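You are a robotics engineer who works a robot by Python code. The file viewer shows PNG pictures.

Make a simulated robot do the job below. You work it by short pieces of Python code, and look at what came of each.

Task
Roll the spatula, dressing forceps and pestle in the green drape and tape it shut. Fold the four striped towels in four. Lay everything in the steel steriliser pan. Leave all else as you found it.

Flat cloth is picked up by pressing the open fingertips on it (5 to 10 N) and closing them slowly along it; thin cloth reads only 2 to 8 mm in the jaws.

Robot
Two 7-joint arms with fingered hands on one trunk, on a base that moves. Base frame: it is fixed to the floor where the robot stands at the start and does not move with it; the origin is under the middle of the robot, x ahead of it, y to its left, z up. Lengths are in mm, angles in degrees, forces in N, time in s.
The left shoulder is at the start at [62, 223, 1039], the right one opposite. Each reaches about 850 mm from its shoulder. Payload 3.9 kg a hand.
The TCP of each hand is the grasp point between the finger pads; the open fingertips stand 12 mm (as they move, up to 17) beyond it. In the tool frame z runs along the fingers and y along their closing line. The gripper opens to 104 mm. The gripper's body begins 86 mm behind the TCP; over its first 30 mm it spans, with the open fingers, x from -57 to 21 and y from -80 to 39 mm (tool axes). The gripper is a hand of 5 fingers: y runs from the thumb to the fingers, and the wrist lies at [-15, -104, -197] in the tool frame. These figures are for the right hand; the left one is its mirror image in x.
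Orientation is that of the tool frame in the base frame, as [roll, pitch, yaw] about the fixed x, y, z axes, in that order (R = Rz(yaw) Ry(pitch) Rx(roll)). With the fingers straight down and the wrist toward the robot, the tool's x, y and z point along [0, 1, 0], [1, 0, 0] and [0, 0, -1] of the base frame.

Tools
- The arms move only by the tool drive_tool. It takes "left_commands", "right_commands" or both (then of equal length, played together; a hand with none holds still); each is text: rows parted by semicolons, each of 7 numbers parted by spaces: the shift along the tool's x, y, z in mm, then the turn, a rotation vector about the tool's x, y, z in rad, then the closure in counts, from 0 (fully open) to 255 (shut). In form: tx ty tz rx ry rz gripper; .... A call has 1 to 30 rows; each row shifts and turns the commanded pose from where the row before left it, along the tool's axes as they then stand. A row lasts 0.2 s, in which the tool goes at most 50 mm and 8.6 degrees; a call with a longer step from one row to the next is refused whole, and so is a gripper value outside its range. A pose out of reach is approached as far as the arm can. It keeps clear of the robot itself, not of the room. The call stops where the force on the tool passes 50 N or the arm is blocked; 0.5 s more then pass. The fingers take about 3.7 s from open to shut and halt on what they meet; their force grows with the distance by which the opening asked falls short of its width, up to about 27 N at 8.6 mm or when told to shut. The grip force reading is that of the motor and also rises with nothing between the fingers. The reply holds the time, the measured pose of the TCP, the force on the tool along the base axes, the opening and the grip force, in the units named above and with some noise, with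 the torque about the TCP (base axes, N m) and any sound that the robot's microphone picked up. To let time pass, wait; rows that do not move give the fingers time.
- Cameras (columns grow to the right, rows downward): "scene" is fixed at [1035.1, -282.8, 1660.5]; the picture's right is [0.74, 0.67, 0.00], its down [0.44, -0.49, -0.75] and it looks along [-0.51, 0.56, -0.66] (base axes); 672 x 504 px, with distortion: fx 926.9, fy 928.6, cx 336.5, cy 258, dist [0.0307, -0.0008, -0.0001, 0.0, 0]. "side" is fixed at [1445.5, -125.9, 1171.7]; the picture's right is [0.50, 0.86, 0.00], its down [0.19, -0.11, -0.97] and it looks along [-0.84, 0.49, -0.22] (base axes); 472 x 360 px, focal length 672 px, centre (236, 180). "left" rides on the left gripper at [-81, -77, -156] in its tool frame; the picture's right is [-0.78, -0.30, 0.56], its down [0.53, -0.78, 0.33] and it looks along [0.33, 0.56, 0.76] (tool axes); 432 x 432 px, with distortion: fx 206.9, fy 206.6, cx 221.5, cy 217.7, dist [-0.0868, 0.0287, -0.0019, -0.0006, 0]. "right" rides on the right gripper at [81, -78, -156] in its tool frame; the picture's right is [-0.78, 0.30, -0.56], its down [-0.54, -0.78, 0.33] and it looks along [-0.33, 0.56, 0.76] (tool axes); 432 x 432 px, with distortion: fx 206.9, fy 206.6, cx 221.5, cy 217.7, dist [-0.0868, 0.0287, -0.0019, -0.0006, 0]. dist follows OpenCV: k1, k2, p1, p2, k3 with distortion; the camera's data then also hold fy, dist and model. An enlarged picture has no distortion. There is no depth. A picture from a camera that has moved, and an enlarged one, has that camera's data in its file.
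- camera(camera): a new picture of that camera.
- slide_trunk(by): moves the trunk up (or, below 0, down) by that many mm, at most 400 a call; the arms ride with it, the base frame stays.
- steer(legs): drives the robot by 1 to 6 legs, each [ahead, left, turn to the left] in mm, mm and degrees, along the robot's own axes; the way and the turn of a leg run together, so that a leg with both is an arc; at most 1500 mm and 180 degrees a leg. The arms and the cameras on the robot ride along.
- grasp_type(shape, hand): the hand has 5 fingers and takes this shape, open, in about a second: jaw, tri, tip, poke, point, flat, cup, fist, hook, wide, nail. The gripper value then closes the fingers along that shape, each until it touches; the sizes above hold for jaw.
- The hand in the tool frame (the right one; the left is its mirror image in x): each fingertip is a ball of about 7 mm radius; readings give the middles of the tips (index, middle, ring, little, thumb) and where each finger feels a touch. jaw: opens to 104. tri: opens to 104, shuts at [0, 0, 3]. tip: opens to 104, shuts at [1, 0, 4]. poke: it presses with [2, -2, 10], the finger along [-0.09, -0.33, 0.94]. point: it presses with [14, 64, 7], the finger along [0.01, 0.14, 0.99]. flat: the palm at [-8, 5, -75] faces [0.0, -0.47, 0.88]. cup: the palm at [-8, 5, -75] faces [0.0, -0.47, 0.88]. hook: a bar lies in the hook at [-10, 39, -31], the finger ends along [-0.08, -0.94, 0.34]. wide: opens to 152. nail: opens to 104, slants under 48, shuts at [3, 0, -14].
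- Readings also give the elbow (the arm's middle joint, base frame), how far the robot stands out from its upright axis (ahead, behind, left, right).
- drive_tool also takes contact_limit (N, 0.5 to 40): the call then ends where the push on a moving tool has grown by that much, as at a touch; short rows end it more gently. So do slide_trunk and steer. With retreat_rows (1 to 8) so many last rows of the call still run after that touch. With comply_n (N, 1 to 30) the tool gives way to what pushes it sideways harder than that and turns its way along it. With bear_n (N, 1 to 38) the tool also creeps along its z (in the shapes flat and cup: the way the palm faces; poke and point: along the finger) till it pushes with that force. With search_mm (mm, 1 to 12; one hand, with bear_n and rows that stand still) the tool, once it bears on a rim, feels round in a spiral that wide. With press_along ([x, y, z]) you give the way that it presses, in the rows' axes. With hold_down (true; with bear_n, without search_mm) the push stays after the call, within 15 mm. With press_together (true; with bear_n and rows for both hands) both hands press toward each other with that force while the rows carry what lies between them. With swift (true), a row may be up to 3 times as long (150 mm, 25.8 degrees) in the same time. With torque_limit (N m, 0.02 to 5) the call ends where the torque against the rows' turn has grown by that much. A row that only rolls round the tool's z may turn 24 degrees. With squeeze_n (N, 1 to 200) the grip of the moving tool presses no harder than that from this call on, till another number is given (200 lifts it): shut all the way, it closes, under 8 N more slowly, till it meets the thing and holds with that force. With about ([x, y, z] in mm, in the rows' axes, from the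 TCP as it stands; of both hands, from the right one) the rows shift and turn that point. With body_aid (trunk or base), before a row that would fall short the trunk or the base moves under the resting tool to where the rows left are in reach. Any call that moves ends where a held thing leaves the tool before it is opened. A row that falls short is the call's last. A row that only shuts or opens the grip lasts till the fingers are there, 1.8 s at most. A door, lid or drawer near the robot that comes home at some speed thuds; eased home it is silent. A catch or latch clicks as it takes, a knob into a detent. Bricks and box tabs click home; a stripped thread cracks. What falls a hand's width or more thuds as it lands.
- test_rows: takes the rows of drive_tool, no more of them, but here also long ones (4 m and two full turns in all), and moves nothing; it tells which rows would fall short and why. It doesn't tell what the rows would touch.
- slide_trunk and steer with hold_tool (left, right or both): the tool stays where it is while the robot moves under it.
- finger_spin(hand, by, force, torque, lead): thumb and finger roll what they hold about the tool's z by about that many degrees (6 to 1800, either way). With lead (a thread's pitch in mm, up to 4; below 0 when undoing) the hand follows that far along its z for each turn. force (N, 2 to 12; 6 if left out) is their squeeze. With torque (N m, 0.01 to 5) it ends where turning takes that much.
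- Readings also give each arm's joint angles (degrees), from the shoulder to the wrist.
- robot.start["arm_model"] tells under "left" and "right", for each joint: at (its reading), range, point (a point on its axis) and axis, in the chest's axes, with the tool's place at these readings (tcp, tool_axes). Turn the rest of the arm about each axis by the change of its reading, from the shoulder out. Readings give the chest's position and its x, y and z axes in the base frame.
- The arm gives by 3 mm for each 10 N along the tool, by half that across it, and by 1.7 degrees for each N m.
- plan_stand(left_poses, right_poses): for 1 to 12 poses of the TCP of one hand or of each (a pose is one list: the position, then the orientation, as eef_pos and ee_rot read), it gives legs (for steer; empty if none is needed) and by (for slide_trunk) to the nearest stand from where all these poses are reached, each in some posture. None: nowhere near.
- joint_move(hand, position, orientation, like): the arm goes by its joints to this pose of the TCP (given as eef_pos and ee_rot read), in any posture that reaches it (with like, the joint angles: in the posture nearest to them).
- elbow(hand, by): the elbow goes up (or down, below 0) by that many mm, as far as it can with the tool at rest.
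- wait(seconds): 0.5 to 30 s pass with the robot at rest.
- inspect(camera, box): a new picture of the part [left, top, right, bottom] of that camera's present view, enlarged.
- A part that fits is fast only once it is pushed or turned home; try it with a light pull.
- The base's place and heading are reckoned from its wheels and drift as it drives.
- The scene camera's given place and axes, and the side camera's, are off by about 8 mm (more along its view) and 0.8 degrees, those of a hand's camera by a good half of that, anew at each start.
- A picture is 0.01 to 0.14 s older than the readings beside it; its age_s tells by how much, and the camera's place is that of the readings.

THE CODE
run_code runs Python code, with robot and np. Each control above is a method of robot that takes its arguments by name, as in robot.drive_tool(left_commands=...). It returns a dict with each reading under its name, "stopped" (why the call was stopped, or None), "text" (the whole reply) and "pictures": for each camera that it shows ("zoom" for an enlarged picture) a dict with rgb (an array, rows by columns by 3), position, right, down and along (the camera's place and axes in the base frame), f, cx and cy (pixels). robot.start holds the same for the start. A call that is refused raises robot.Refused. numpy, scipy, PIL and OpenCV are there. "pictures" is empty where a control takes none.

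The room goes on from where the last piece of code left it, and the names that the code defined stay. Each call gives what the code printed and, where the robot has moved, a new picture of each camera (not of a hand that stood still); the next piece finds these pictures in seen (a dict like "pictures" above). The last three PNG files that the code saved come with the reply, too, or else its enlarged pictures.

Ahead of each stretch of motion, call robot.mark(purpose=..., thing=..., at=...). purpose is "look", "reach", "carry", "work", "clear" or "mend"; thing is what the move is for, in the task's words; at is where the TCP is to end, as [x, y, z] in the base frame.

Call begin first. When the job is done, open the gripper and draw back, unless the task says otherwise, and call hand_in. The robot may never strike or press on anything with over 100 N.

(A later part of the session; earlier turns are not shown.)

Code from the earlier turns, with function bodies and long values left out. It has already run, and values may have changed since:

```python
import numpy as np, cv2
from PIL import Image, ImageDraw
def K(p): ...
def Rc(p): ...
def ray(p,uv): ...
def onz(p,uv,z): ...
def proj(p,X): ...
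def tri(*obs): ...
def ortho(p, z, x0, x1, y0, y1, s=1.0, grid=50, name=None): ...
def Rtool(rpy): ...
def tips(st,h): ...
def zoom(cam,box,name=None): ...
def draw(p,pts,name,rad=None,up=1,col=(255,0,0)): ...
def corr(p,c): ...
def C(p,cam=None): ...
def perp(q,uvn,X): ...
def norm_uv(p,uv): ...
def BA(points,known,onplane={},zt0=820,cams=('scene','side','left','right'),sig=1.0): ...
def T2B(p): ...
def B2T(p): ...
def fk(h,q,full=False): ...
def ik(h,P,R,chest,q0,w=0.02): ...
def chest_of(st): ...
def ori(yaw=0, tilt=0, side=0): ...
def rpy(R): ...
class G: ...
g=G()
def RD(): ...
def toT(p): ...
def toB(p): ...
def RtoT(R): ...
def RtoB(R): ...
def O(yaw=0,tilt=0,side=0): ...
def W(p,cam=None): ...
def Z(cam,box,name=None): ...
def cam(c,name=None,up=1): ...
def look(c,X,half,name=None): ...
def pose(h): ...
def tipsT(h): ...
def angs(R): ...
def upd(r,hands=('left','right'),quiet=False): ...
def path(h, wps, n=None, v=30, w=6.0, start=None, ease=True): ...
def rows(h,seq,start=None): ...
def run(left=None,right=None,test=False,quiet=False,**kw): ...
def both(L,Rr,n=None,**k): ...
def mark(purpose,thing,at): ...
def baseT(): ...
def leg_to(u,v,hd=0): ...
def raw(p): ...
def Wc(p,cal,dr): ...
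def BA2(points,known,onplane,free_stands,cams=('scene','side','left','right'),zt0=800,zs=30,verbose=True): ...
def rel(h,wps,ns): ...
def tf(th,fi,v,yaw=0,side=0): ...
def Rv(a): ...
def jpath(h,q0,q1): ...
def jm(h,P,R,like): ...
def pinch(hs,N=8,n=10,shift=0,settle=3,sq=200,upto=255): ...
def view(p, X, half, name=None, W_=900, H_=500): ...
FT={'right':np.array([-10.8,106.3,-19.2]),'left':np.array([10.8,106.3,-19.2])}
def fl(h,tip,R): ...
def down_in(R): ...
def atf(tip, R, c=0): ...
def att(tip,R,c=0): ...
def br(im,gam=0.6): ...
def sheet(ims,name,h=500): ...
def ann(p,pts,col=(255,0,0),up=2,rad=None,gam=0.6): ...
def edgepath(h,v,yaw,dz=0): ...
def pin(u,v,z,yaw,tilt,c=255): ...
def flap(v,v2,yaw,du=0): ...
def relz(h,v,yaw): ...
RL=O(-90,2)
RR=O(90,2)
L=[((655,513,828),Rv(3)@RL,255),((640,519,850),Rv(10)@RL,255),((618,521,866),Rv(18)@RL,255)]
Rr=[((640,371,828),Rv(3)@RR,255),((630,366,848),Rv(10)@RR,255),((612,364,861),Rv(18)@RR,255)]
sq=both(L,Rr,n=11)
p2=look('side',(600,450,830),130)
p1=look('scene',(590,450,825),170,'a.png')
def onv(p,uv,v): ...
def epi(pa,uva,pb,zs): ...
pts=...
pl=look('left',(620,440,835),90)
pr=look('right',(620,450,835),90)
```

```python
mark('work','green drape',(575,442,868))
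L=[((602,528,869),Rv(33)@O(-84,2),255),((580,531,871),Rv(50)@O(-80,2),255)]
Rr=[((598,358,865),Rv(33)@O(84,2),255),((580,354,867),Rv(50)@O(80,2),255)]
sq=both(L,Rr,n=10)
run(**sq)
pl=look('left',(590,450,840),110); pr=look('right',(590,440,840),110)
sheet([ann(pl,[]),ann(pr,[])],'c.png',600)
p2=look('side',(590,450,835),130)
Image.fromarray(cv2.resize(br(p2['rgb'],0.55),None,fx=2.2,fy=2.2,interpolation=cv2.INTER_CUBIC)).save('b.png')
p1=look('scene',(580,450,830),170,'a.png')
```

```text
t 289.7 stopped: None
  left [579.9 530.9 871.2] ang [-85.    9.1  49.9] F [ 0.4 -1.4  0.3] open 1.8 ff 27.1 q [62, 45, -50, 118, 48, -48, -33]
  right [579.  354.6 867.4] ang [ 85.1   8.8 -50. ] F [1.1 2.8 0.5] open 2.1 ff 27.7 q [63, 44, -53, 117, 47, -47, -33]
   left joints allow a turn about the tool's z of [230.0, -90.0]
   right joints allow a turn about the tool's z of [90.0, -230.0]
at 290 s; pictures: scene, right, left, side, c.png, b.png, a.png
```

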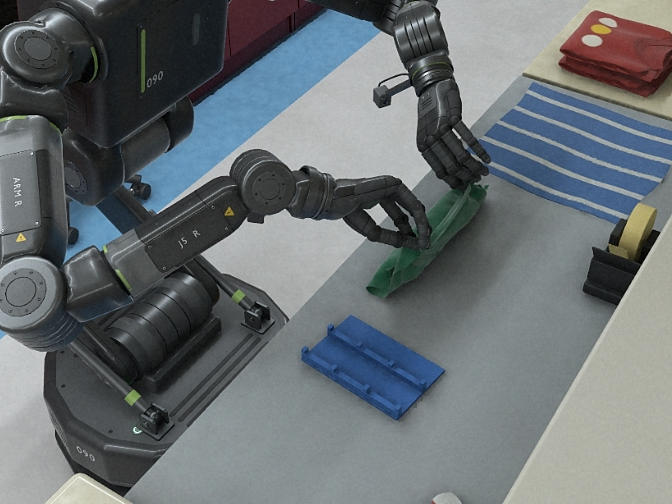

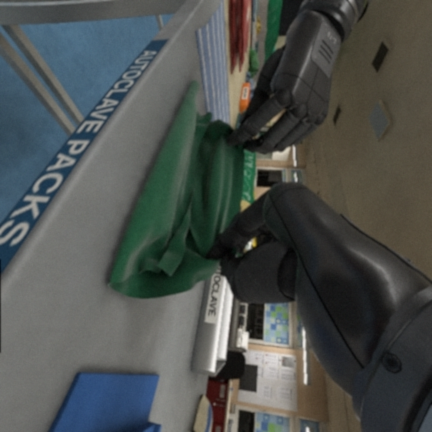

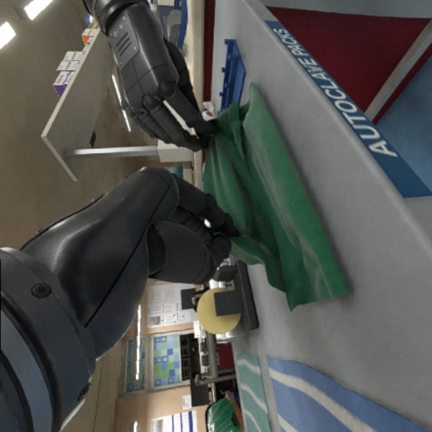

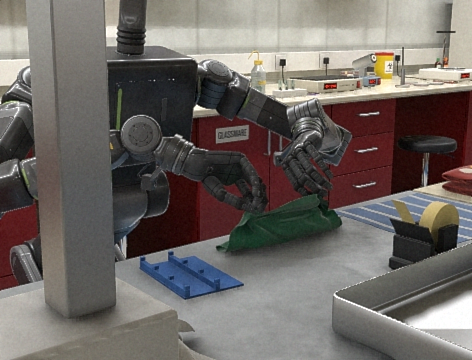

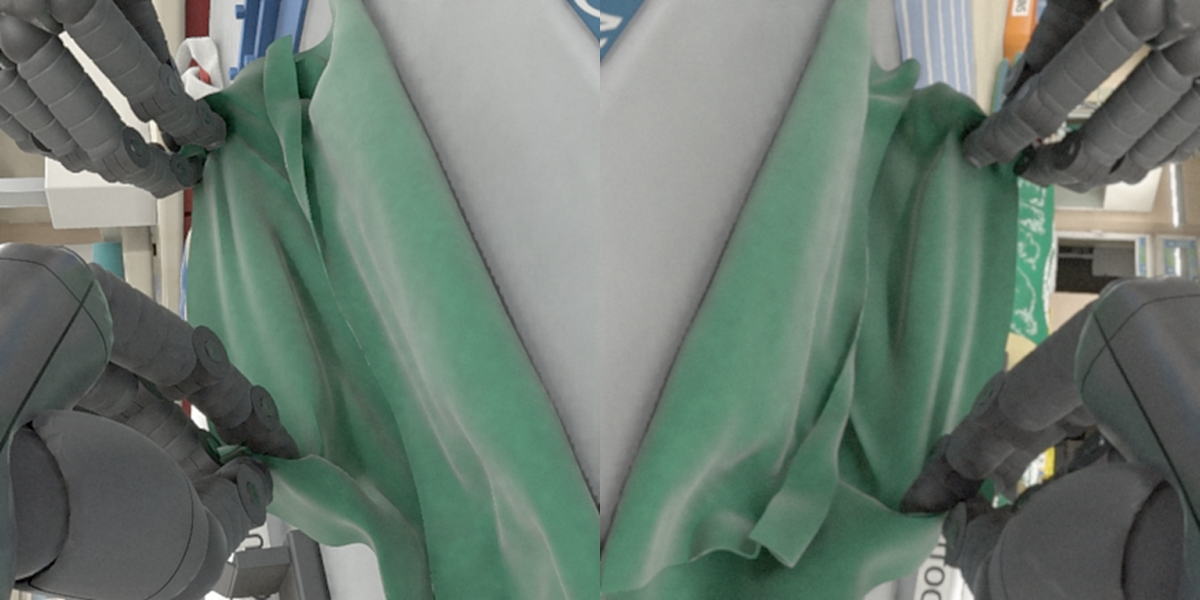

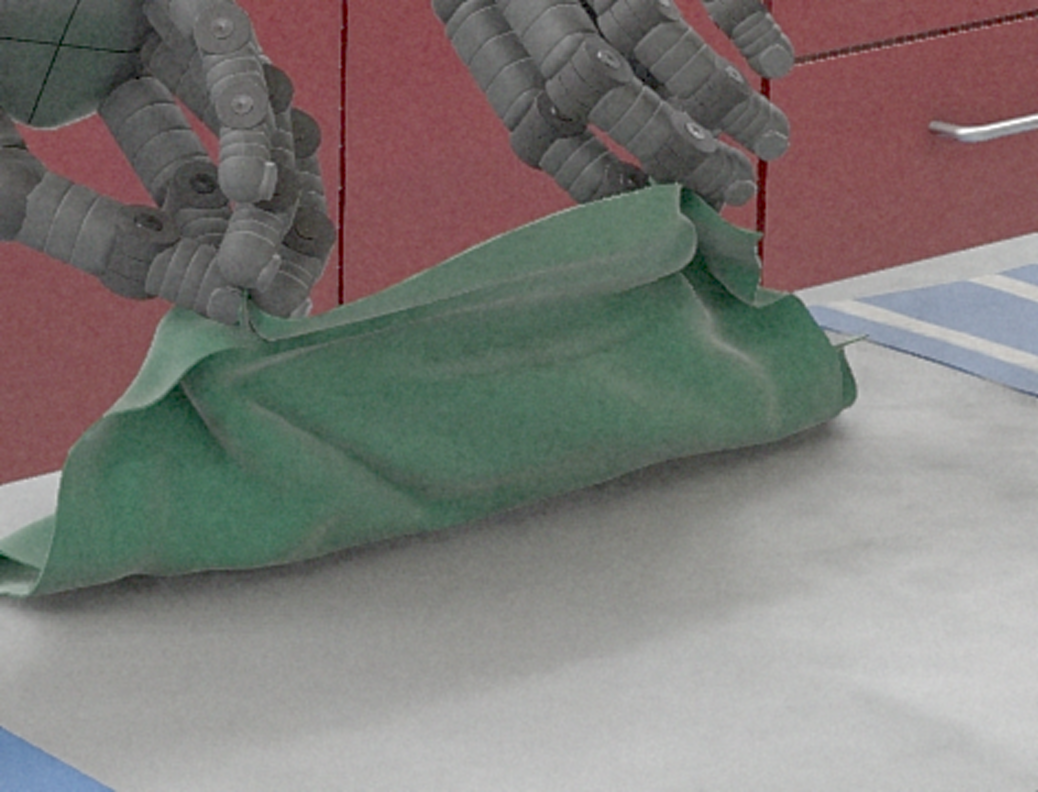

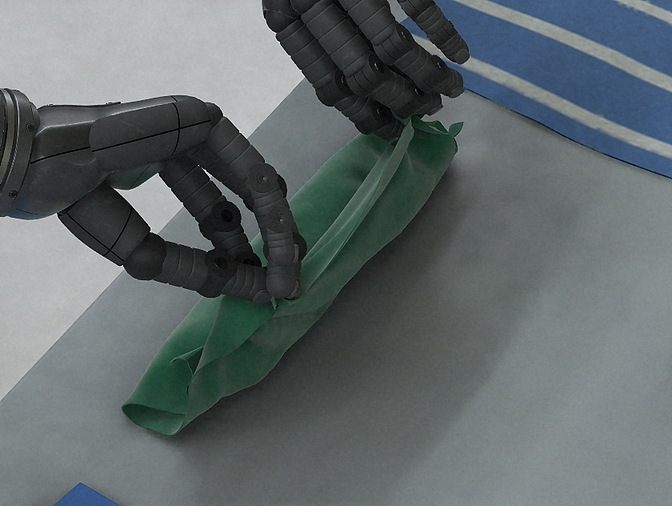

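```python
mark('work','green drape',(522,442,843))
L=[((552,530.5,862),Rv(58)@O(-80,2),255),((524,530,846),Rv(64)@O(-80,2),255)]
Rr=[((552,355,860),Rv(58)@O(80,2),255),((524,355.5,846),Rv(64)@O(80,2),255)]
sq=both(L,Rr,n=10)
run(**sq,test=True)
run(**sq)
pl=look('left',(550,450,825),110); pr=look('right',(550,440,825),110)
sheet([ann(pl,[]),ann(pr,[])],'c.png',600)
p2=look('side',(560,450,825),130)
Image.fromarray(cv2.resize(br(p2['rgb'],0.55),None,fx=2.2,fy=2.2,interpolation=cv2.INTER_CUBIC)).save('b.png')
p1=look('scene',(550,450,820),160,'a.png')
for h in ('left','right'): print(tipsT(h))
```

```text
10 rows: every row is in reach
left fingertips at the last pose, as now bent (base frame): [[429.0, 591.0, 836.0], [433.0, 604.0, 855.0], [439.0, 606.0, 870.0], [435.0, 607.0, 889.0], [426.0, 599.0, 847.0]]
right fingertips at the last pose, as now bent (base frame): [[456.0, 436.0, 843.0], [465.0, 446.0, 856.0], [468.0, 433.0, 870.0], [464.0, 431.0, 890.0], [455.0, 436.0, 855.0]]
t 292.3 stopped: None
  left [523.7 529.7 845.1] ang [-87.5   9.8  64. ] F [ 0.5 -0.6  0.2] open 1.8 ff 26.8 q [42, 48, -46, 131, 19, -39, -28]
  right [525.1 355.  846. ] ang [ 87.2  10.1 -63.9] F [1.5 2.2 1. ] open 2.1 ff 26.5 q [44, 47, -49, 130, 19, -39, -27]
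   left joints allow a turn about the tool's z of [230.0, -70.0]
   right joints allow a turn about the tool's z of [70.0, -230.0]
[[524.1 517.8 835.1]
 [529.3 527.5 855.2]
 [535.7 529.7 869.4]
 [531.5 532.1 889.7]
 [522.5 524.2 846.7]]
[[526.  360.2 843.6]
 [535.8 367.9 856.9]
 [537.9 353.3 869.7]
 [532.8 353.  890.7]
 [524.8 360.7 855.5]]
at 292 s; pictures: scene, right, left, side, c.png, b.png, a.png
```

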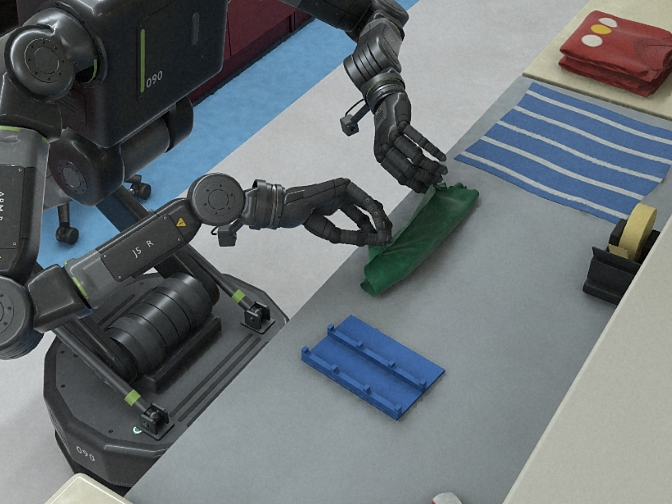

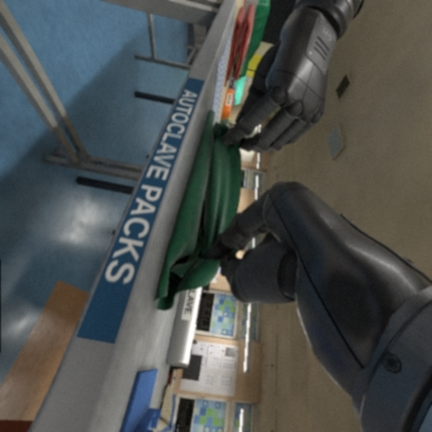

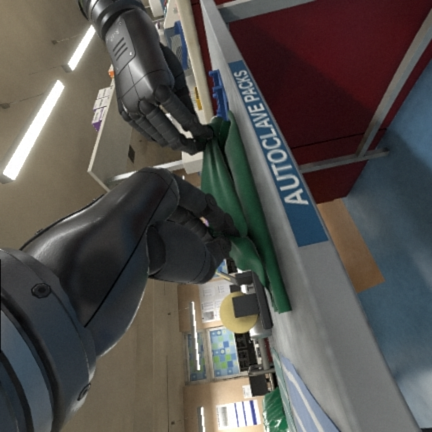

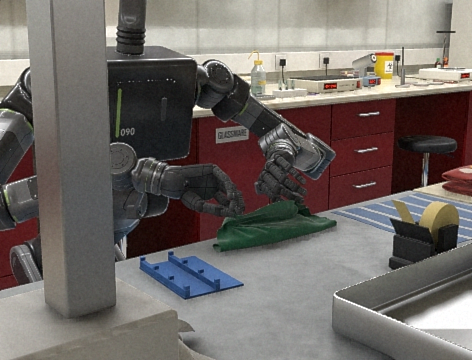

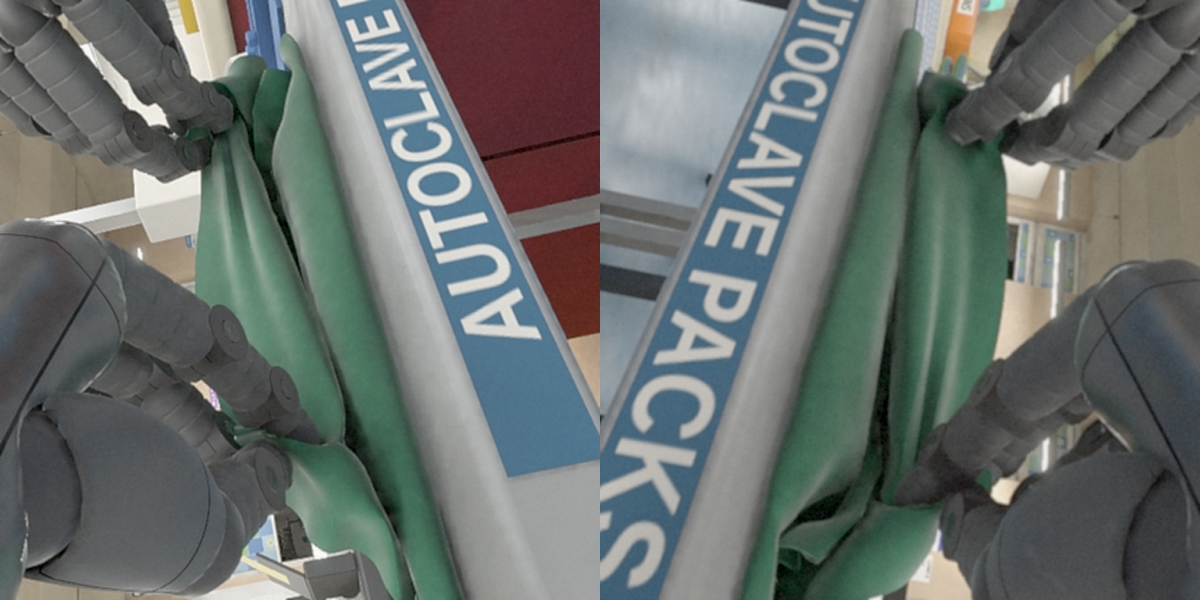

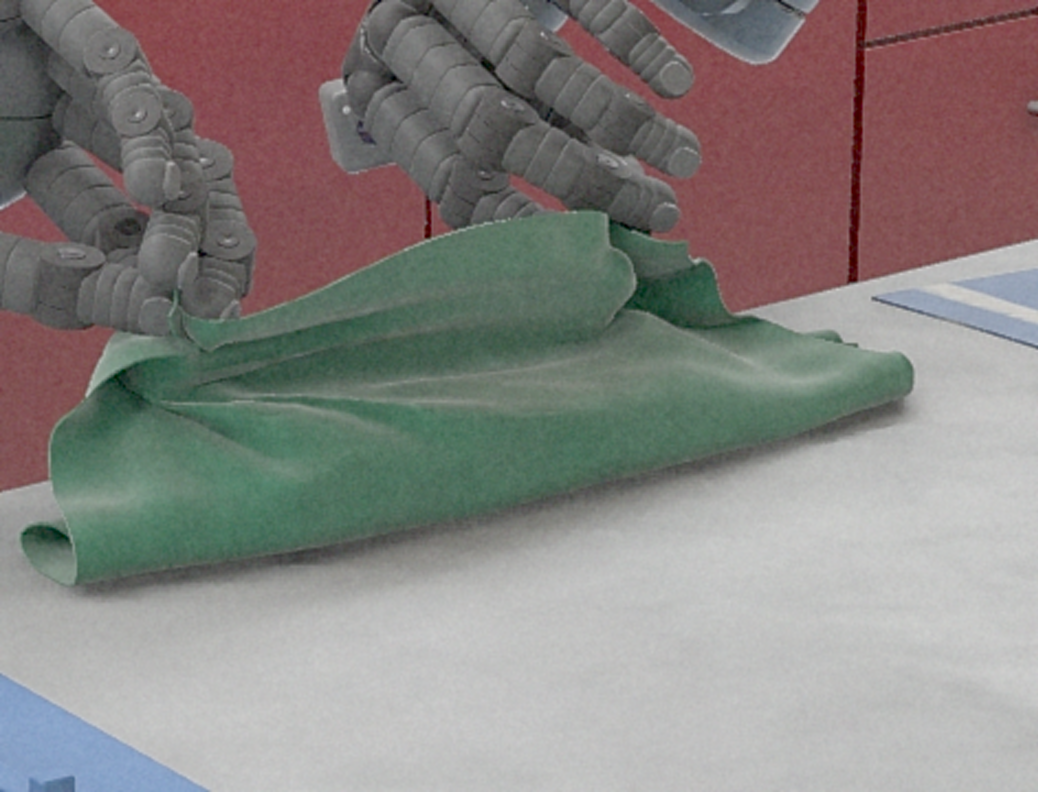

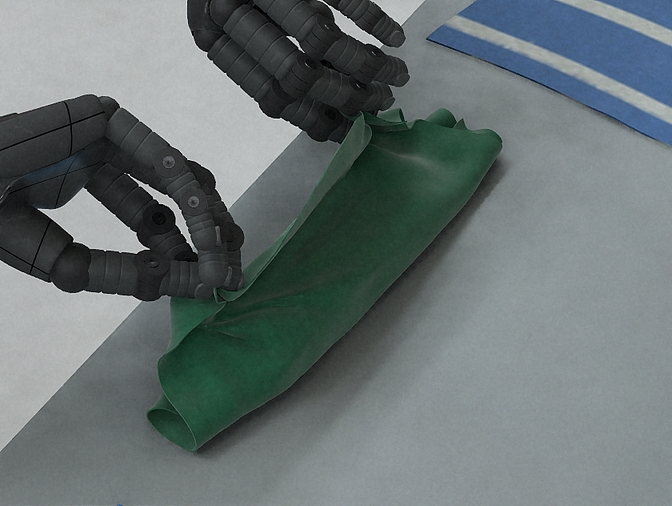

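```python
L=[((517,529.5,843),Rv(85)@O(-80,2),255),((509,529,838),Rv(110)@O(-80,2),255)]
Rr=[((517,356,843),Rv(85)@O(80,2),255),((510,356.5,836),Rv(110)@O(80,2),255)]
sq=both(L,Rr,n=11)
r=run(**sq,test=True)
for h in ('left','right'):
    q=np.array(g.st[h+'_joint angles'],float)
    for P,R,c in sq[h][::2]:
        q,e,_=ik(h,toB(P),RtoB(R),chest_of(g.st),q); print(h,np.round(q),np.round(e,2))
```

```text
11 rows: every row is in reach
left fingertips at the last pose, as now bent (base frame): [[422.0, 590.0, 832.0], [410.0, 599.0, 849.0], [403.0, 600.0, 863.0], [386.0, 600.0, 874.0], [411.0, 595.0, 838.0]]
right fingertips at the last pose, as now bent (base frame): [[442.0, 436.0, 834.0], [439.0, 443.0, 851.0], [432.0, 429.0, 862.0], [415.0, 425.0, 872.0], [433.0, 435.0, 843.0]]
left [ 37.  46. -42. 131.  20. -38. -33.] 0.01
left [ 29.  44. -39. 131.   9. -31. -35.] 0.01
left [ 23.  43. -39. 128. -13. -20. -26.] 0.01
left [ 15.  37. -34. 124. -41.  -8. -11.] 0.01
left [  8.  28. -26. 118. -12.   8. -55.] 0.01
left [  7.  27. -26. 115.  -7.  15. -64.] 0.0
right [ 39.  44. -44. 130.  20. -39. -33.] 0.01
right [ 31.  42. -41. 130.   9. -32. -36.] 0.01
right [ 25.  41. -41. 128. -11. -21. -28.] 0.01
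right [ 18.  37. -37. 123. -42.  -9. -11.] 0.01
right [  9.  27. -28. 117. -12.   8. -55.] 0.0
right [  9.  26. -28. 114.  -7.  15. -64.] 0.0
at 292 s; pictures: scene, side
```

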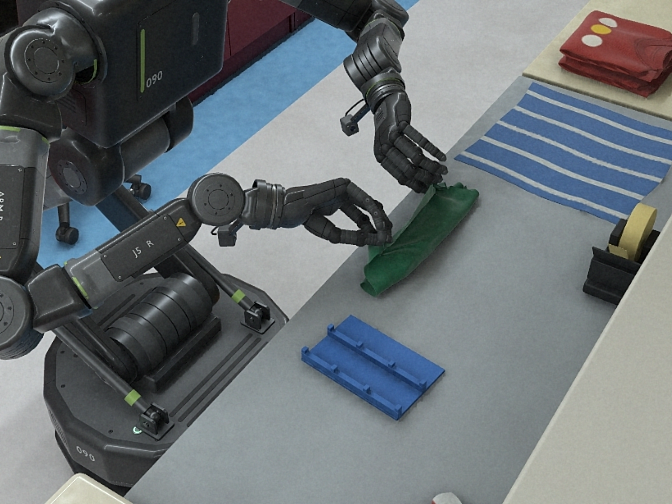

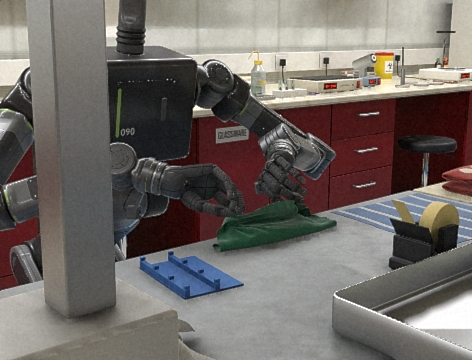

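```python
mark('work','green drape',(510,442,837))
sq=both(L,Rr,n=13)
run(**sq)
pl=look('left',(520,450,825),110); pr=look('right',(520,440,825),110)
sheet([ann(pl,[]),ann(pr,[])],'c.png',600)
p2=look('side',(550,450,825),130)
Image.fromarray(cv2.resize(br(p2['rgb'],0.55),None,fx=2.2,fy=2.2,interpolation=cv2.INTER_CUBIC)).save('b.png')
p1=look('scene',(545,450,820),160,'a.png')
for h in ('left','right'): print(tipsT(h))
```

```text
t 296.2 stopped: None
  left [509.  529.6 838.1] ang [-95.3   8.7 110.9] F [ 0.2 -0.4 -0.1] open 1.7 ff 27.2 q [5, 22, -21, 115, -29, 17, -45]
  right [509.8 357.5 835.3] ang [  95.3    8.7 -110.5] F [2.1 2.6 2.1] open 2.1 ff 27.3 q [6, 21, -23, 114, -30, 17, -44]
   left joints allow a turn about the tool's z of [180.0, -100.0]
   right joints allow a turn about the tool's z of [100.0, -180.0]
[[516.6 517.8 831.5]
 [505.6 527.5 849.1]
 [499.7 529.6 863.6]
 [482.1 532.  874.5]
 [505.1 523.8 837.3]]
[[512.2 362.7 834.2]
 [509.4 370.5 850.4]
 [501.7 356.  861. ]
 [483.  355.8 871.9]
 [502.7 362.4 843. ]]
at 296 s; pictures: scene, right, left, side, c.png, b.png, a.png
```

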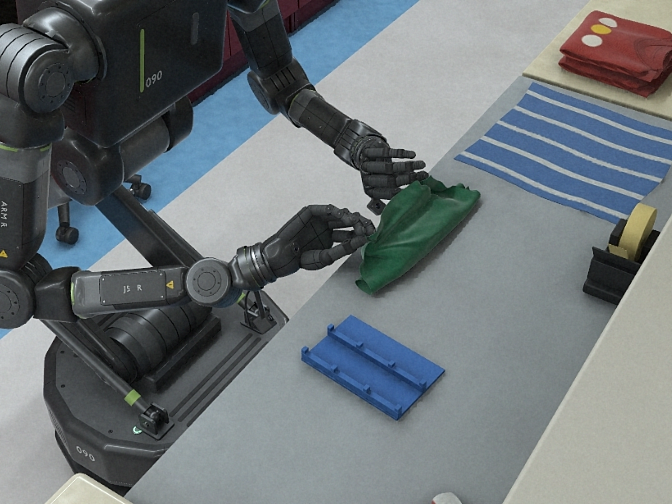

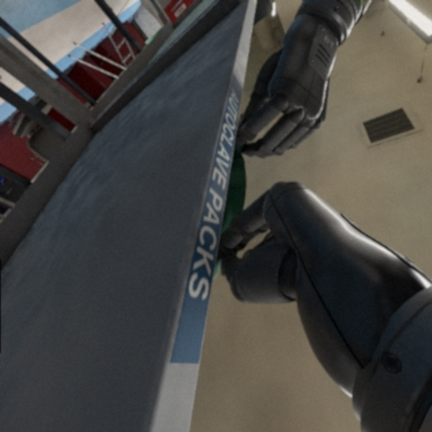

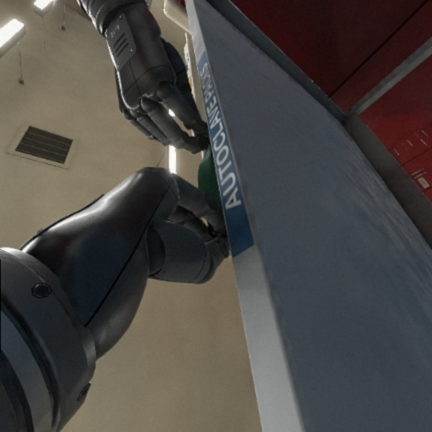

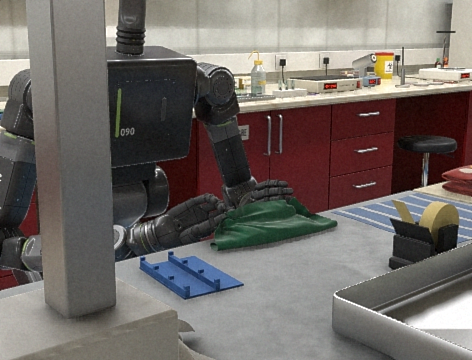

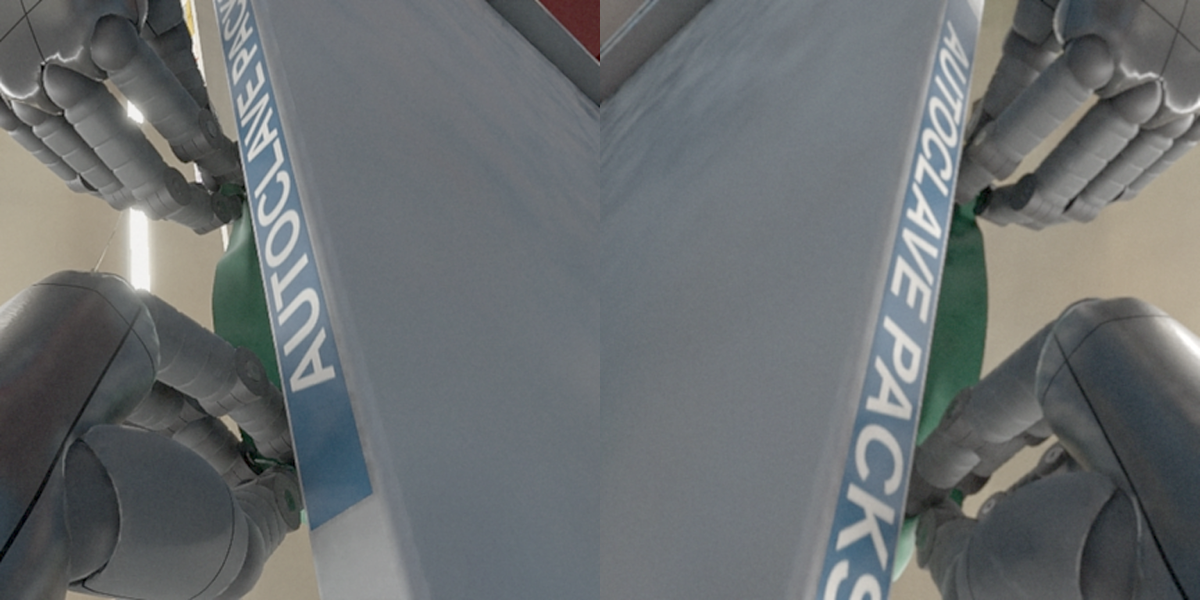

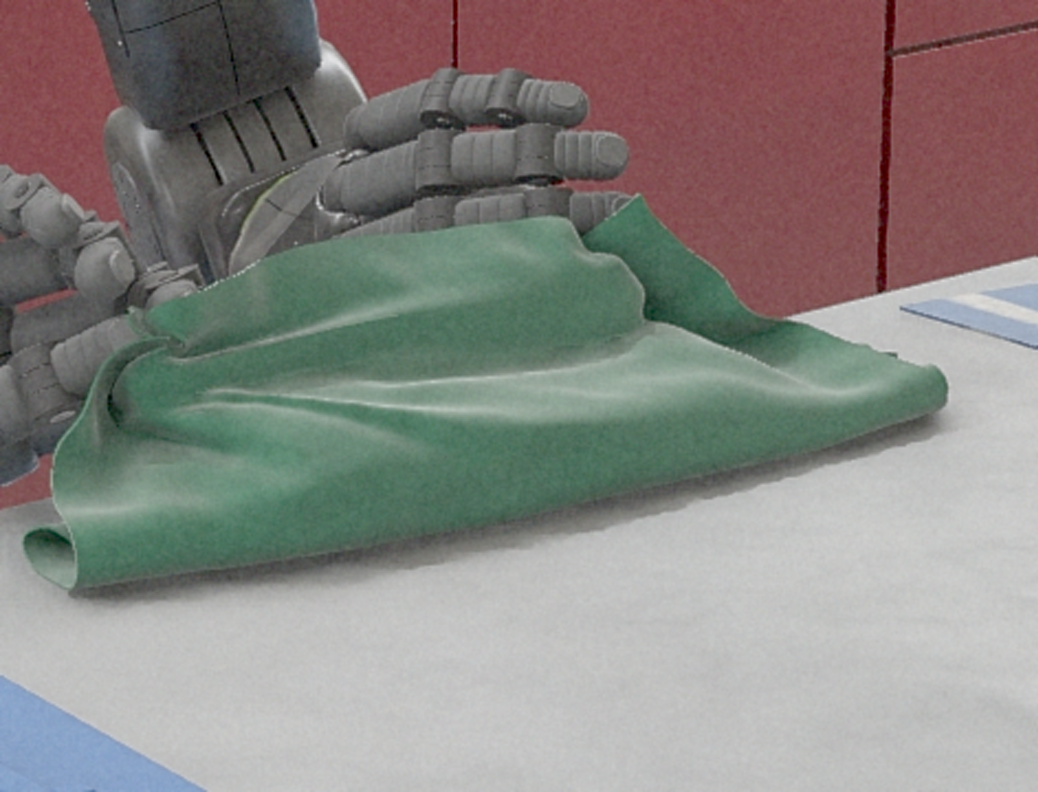

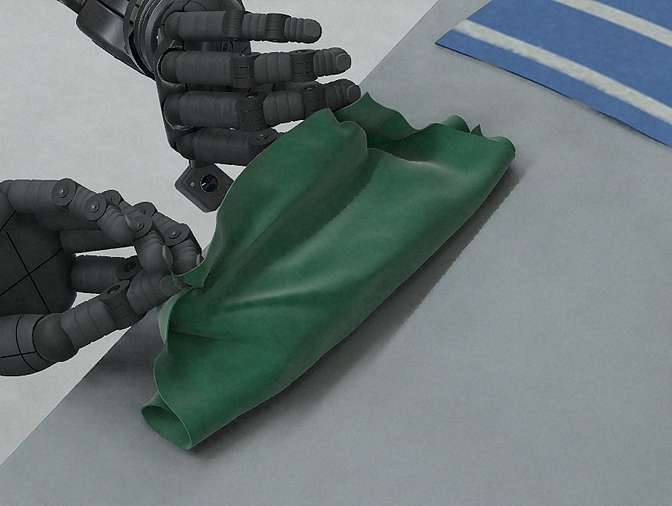

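```python
mark('clear','green drape',(450,442,835))
def relz2(h,sg):
    P,R=pose(h)
    return rel(h,[(P+[0,0,-1],R,205),(P+[-5,sg*4,-3],R,170),[(P+[-30,sg*9,-5],R,155),(P+[-55,sg*14,0],Rv(-10)@R,150)]],[4,3,7])
run(left=relz2('left',1),right=relz2('right',-1))
p2=look('side',(550,450,825),130)
Image.fromarray(cv2.resize(br(p2['rgb'],0.55),None,fx=2.2,fy=2.2,interpolation=cv2.INTER_CUBIC)).save('b.png')
p1=look('scene',(545,450,820),160,'a.png')
ortho(p1,815,450,650,290,620,3,25,'c.png')
```

```text
t 300.4 stopped: None
  left [454.1 543.4 838.7] ang [-93.9   9.3 100.8] F [ 0.4 -0.4  0. ] open 42.3 ff 0.1 q [-4, 31, -22, 129, -26, 4, -40]
  right [454.3 343.  835.7] ang [  93.9    9.3 -100.6] F [1.6 2.6 1.6] open 41.2 ff 0.1 q [-2, 31, -24, 128, -28, 4, -38]
   left joints allow a turn about the tool's z of [160.0, -90.0]
   right joints allow a turn about the tool's z of [90.0, -160.0]
at 300 s; pictures: scene, right, left, side, b.png, a.png, c.png
```

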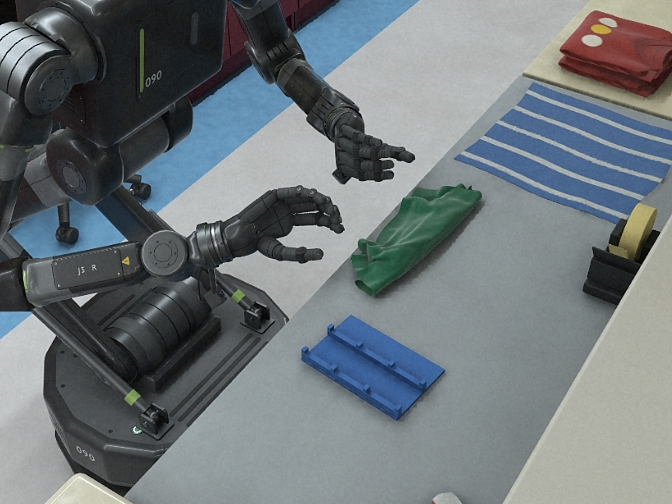

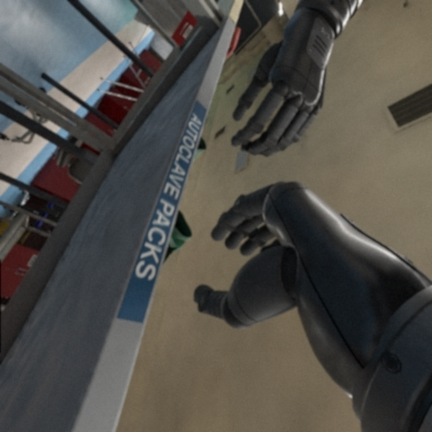

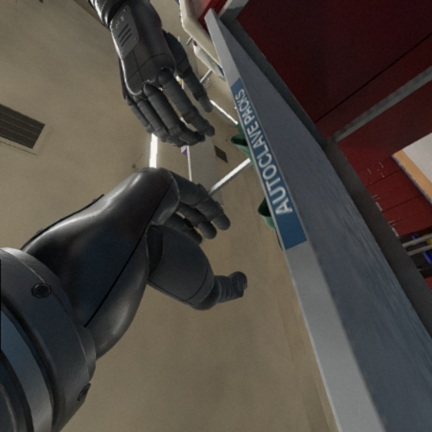

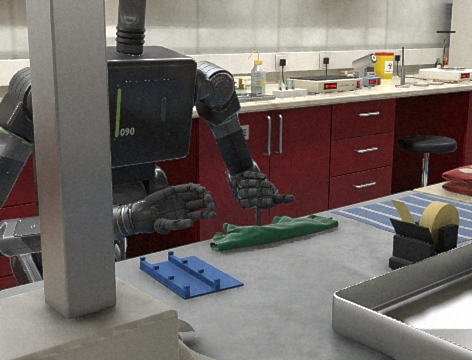

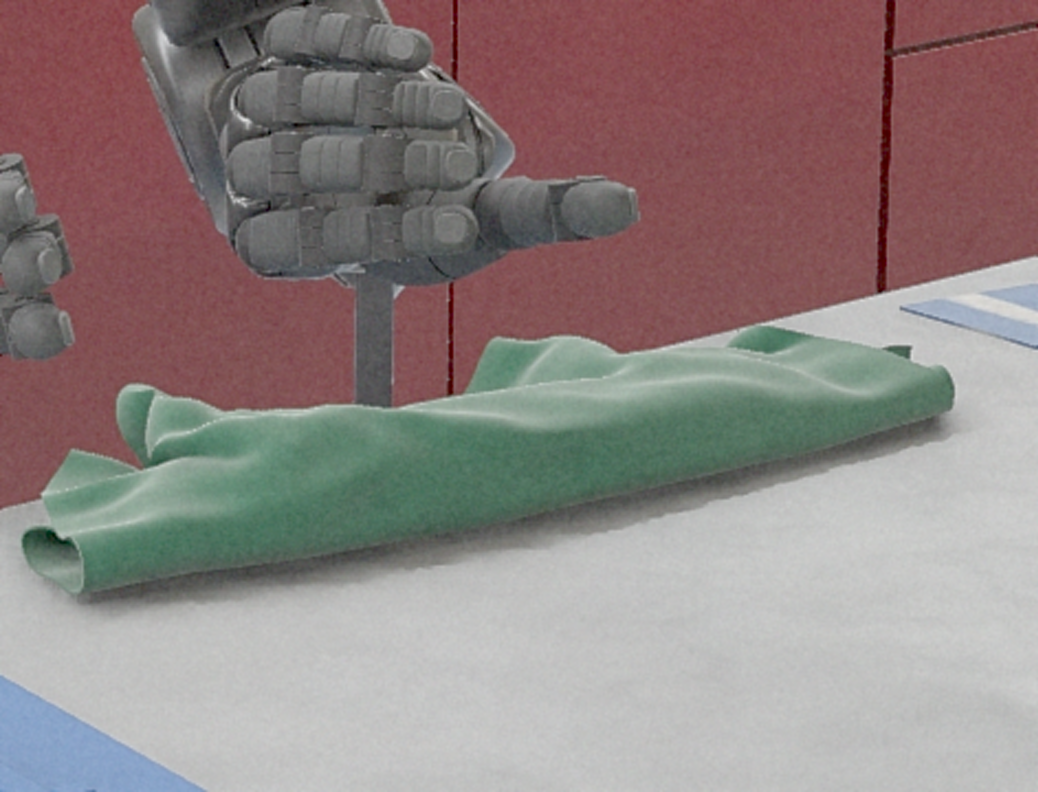

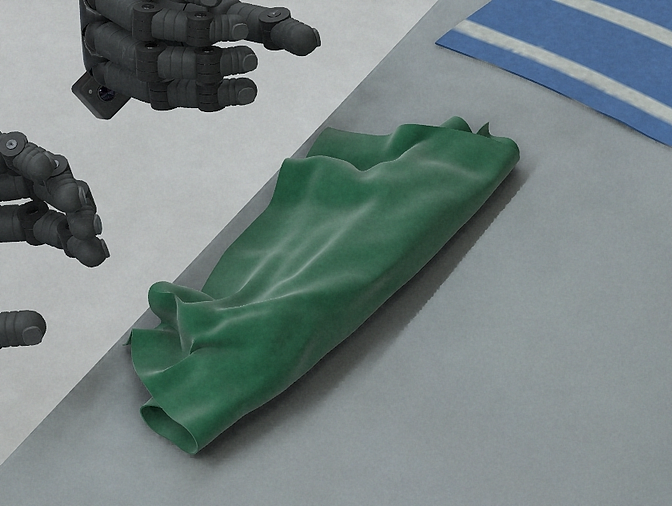

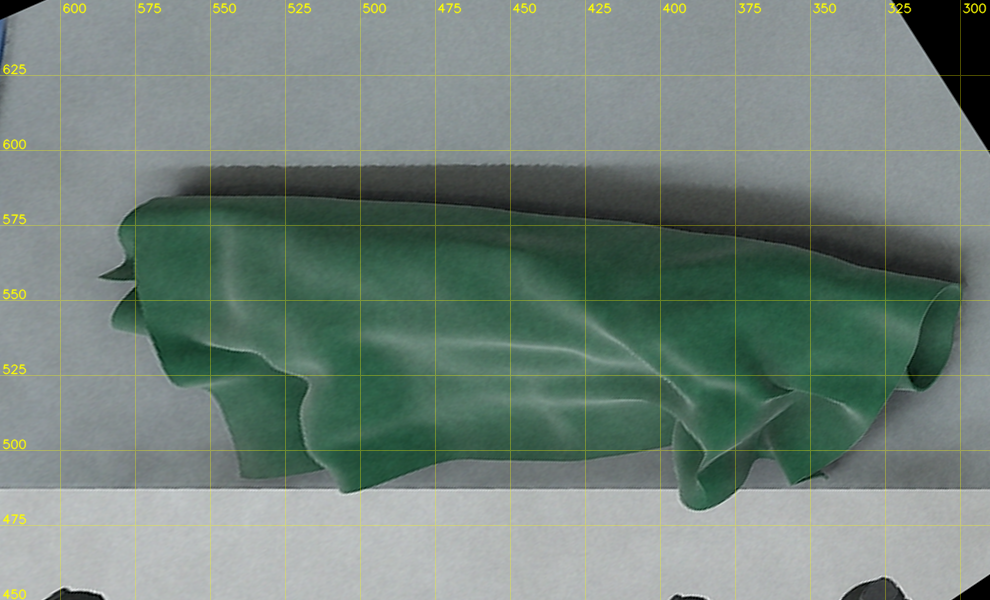

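```python
print(FT)
RfL=O(-15,20,-4); RfR=O(15,20,4)
for h,R,v in (('left',RfL,482),('right',RfR,408)):
    P,_,_=fl(h,(562,v,850),R); print(h,P,'cam',P+R@np.array([81*(1 if h=='right' else -1),-78,-156]),'wrist',P+R@np.array([-15*(1 if h=='right' else -1),-104,-197]),'palm',P+R@np.array([-8*(1 if h=='right' else -1),5,-75]))
    for du in (0,80,160):
        q,e,_=ik(h,toB(P+[du,0,-12]),RtoB(R),chest_of(g.st),np.array([60,45,-80,125,0,-70,70.])); print(np.round(q),round(e,2))
PL=fl('left',(562,482,885),RfL)[0]; PR=fl('right',(562,408,885),RfR)[0]
L=[((462,545,880),Rv(55)@O(-70,2),100),(PL+[0,10,15],O(-35,28,-12),40),(PL,RfL,0)]
Rr=[((462,341,880),Rv(55)@O(70,2),100),(PR+[0,-10,15],O(35,28,12),40),(PR,RfR,0)]
sq=both(L,Rr,w=7)
r=run(**sq,test=True)
for h in ('left','right'):
    q=np.array(g.st[h+'_joint angles'],float)
    for P,R,c in sq[h][::3]:
        q,e,_=ik(h,toB(P),RtoB(R),chest_of(g.st),q); print(h,np.round(P),np.round(q),np.round(e,2))
```

```text
{'right': array([-10.8, 106.3, -19.2]), 'left': array([ 10.8, 106.3, -19.2])}
left [468.5 494.5 796.4] cam [326.3 460.2 921.2] wrist [316.9 564.8 944.5] palm [451.9 512.6 867.8]
[ 56.  39. -67. 134.   9. -79.  67.] 0.02
[ 62.  37. -66. 118.  16. -68.  62.] 0.01
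[ 66.  31. -63. 101.  22. -59.  53.] 0.0
right [468.5 395.5 796.4] cam [326.3 429.8 921.2] wrist [316.9 325.2 944.5] palm [451.9 377.4 867.8]
[ 57.  36. -69. 132.   9. -80.  67.] 0.02
[ 63.  34. -67. 117.  16. -69.  62.] 0.01
[ 67.  29. -65. 100.  22. -60.  54.] 0.0
25 rows: left hand would fall short: row 7, 8 (row 7: joint 4 at its end (1 is at the shoulder); short by 4.0 mm and 4.0 degrees; another posture of the arm reaches the last pose; with body_aid the robot looks for a place from which the rows are in reach)
right hand would fall short: row 7 (row 7: joint 4 at its end (1 is at the shoulder); short by 4.0 mm and 3.0 degrees; another posture of the arm reaches the last pose; with body_aid the robot looks for a place from which the rows are in reach)
left fingertips at the last pose, as now bent (base frame): [[405.0, 552.0, 837.0], [407.0, 568.0, 836.0], [409.0, 586.0, 839.0], [409.0, 602.0, 850.0], [352.0, 563.0, 818.0]]
right fingertips at the last pose, as now bent (base frame): [[417.0, 479.0, 837.0], [424.0, 464.0, 836.0], [430.0, 448.0, 839.0], [435.0, 432.0, 850.0], [370.0, 452.0, 818.0]]
left [455. 544. 842.] [ -3.  33. -23. 130. -22.   1. -41.] 0.02
left [457. 545. 862.] [ 15.  51. -39. 140. -28. -25.  -8.] 0.03
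left [460. 545. 877.] [ 14.  31. -17. 144.  27. -48. -51.] 4.9
left [463. 544. 879.] [ 38.  52. -36. 144.  27. -52.  -9.] 0.04
left [465. 534. 872.] [ 52.  57. -49. 141.  28. -49.  15.] 0.03
left [467. 520. 861.] [ 54.  56. -52. 137.  33. -47.  29.] 0.03
left [468. 506. 849.] [ 52.  54. -51. 133.  39. -45.  39.] 0.02
left [468. 499. 838.] [ 63.  49. -64. 136.  24. -64.  62.] 0.02
left [468. 495. 831.] [ 77.  42. -79. 136.  20. -81.  78.] 0.03
right [455. 343. 839.] [ -1.  32. -25. 130. -30.   0. -34.] 0.02
right [458. 341. 861.] [ 18.  48. -41. 139. -26. -26. -12.] 0.03
right [460. 341. 877.] [ 18.  34. -23. 144.  22. -48. -44.] 1.78
right [463. 342. 879.] [ 40.  49. -39. 143.  26. -53.  -9.] 0.04
right [465. 353. 872.] [ 54.  54. -52. 140.  28. -50.  15.] 0.03
right [467. 369. 861.] [ 56.  52. -54. 136.  33. -49.  29.] 0.02
right [468. 383. 849.] [ 54.  50. -53. 132.  38. -47.  40.] 0.02
right [468. 391. 838.] [ 65.  45. -66. 135.  23. -66.  63.] 0.02
right [468. 395. 831.] [ 78.  39. -81. 135.  20. -82.  79.] 0.02
at 300 s; pictures: scene, side
```

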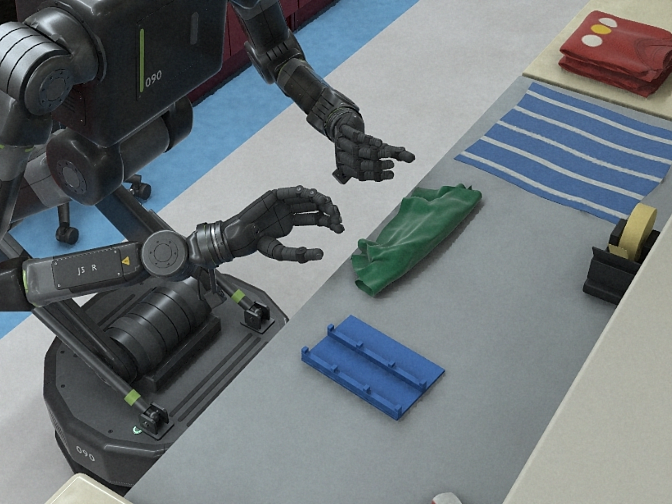

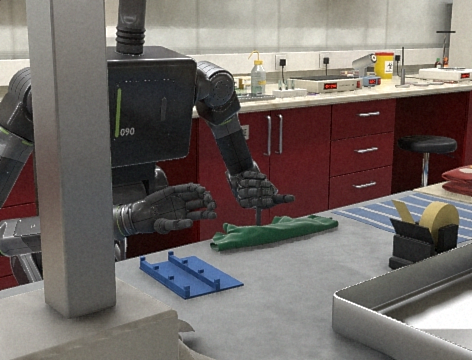

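```python
RfL=O(-22,20,-4); RfR=O(22,20,4)
vL,vR=486,404
for h,R,v in (('left',RfL,vL),('right',RfR,vR)):
    P,_,_=fl(h,(560,v,850),R); s_=(1 if h=='right' else -1); print(h,P,'cam',P+R@np.array([81*s_,-78,-156]))
PL=fl('left',(570,vL+6,925),RfL)[0]; PR=fl('right',(570,vR-6,925),RfR)[0]; print(PL,PR)
L=[((492,545,878),Rv(55)@O(-70,2),100),(PL+[5,12,8],O(-38,26,-12),40),(PL,RfL,0)]
Rr=[((492,341,878),Rv(55)@O(70,2),100),(PR+[5,-12,8],O(38,26,12),40),(PR,RfR,0)]
sq=both(L,Rr,w=7)
r=run(**sq,test=True)
if 'every row is in reach' in r['text']:
    mark('reach','green drape',(PL+PR)/2)
    run(**sq)
    for h in ('left','right'):
        upd(robot.grasp_type(shape='flat',hand=h),quiet=True); g.grip[h]=0
    for h in ('left','right'): print(tipsT(h)); print(g.st[h+'_fingertips'])
    pl=look('left',(545,450,815),150); pr=look('right',(545,440,815),150)
    sheet([ann(pl,[]),ann(pr,[])],'c.png',600)
    p2=look('side',(520,450,870),170)
    Image.fromarray(cv2.resize(br(p2['rgb'],0.55),None,fx=2.2,fy=2.2,interpolation=cv2.INTER_CUBIC)).save('b.png')
```

```text
left [468.7 509.8 796.4] cam [323.4 493.1 921.2]
right [468.7 380.2 796.4] cam [323.4 396.9 921.2]
[478.7 515.8 871.4] [478.7 374.2 871.4]
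24 rows: every row is in reach
left fingertips at the last pose, as now bent (base frame): [[410.0, 571.0, 877.0], [414.0, 587.0, 876.0], [418.0, 604.0, 879.0], [420.0, 620.0, 890.0], [359.0, 589.0, 858.0]]
right fingertips at the last pose, as now bent (base frame): [[428.0, 462.0, 877.0], [437.0, 448.0, 876.0], [445.0, 433.0, 879.0], [451.0, 418.0, 890.0], [385.0, 430.0, 858.0]]
t 306.0 stopped: None
  left [479.4 516.1 870.4] ang [-21.7  20.   -4.3] F [0.3 0.2 0.3] open 102.9 ff 0.2 q [48, 31, -35, 136, 28, -88, 39]
  right [479.9 374.5 871.2] ang [22.1 19.9  3.9] F [0.3 0.6 0.5] open 104.0 ff 0.1 q [50, 28, -37, 135, 27, -89, 39]
   left joints allow a turn about the tool's z of [240.0, -30.0]
   right joints allow a turn about the tool's z of [30.0, -240.0]
[[550.8 476.8 927. ]
 [570.4 492.4 923.6]
 [569.9 518.  919. ]
 [555.7 546.9 921.4]
 [498.6 467.5 936.7]]
[[-12.0, 95.4, -24.7], [10.2, 105.9, -18.9], [33.9, 95.0, -19.7], [54.6, 73.4, -31.8], [-41.7, 56.4, -47.1]]
[[550.1 414.  922.3]
 [568.8 397.7 919.1]
 [568.8 374.6 919.7]
 [554.  344.9 920. ]
 [494.9 427.8 934.4]]
[[11.9, 92.5, -20.1], [-10.6, 102.0, -14.8], [-31.8, 94.0, -19.7], [-53.1, 70.8, -29.9], [47.1, 53.3, -44.7]]
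at 308 s; pictures: scene, right, left, side, c.png, b.png
```

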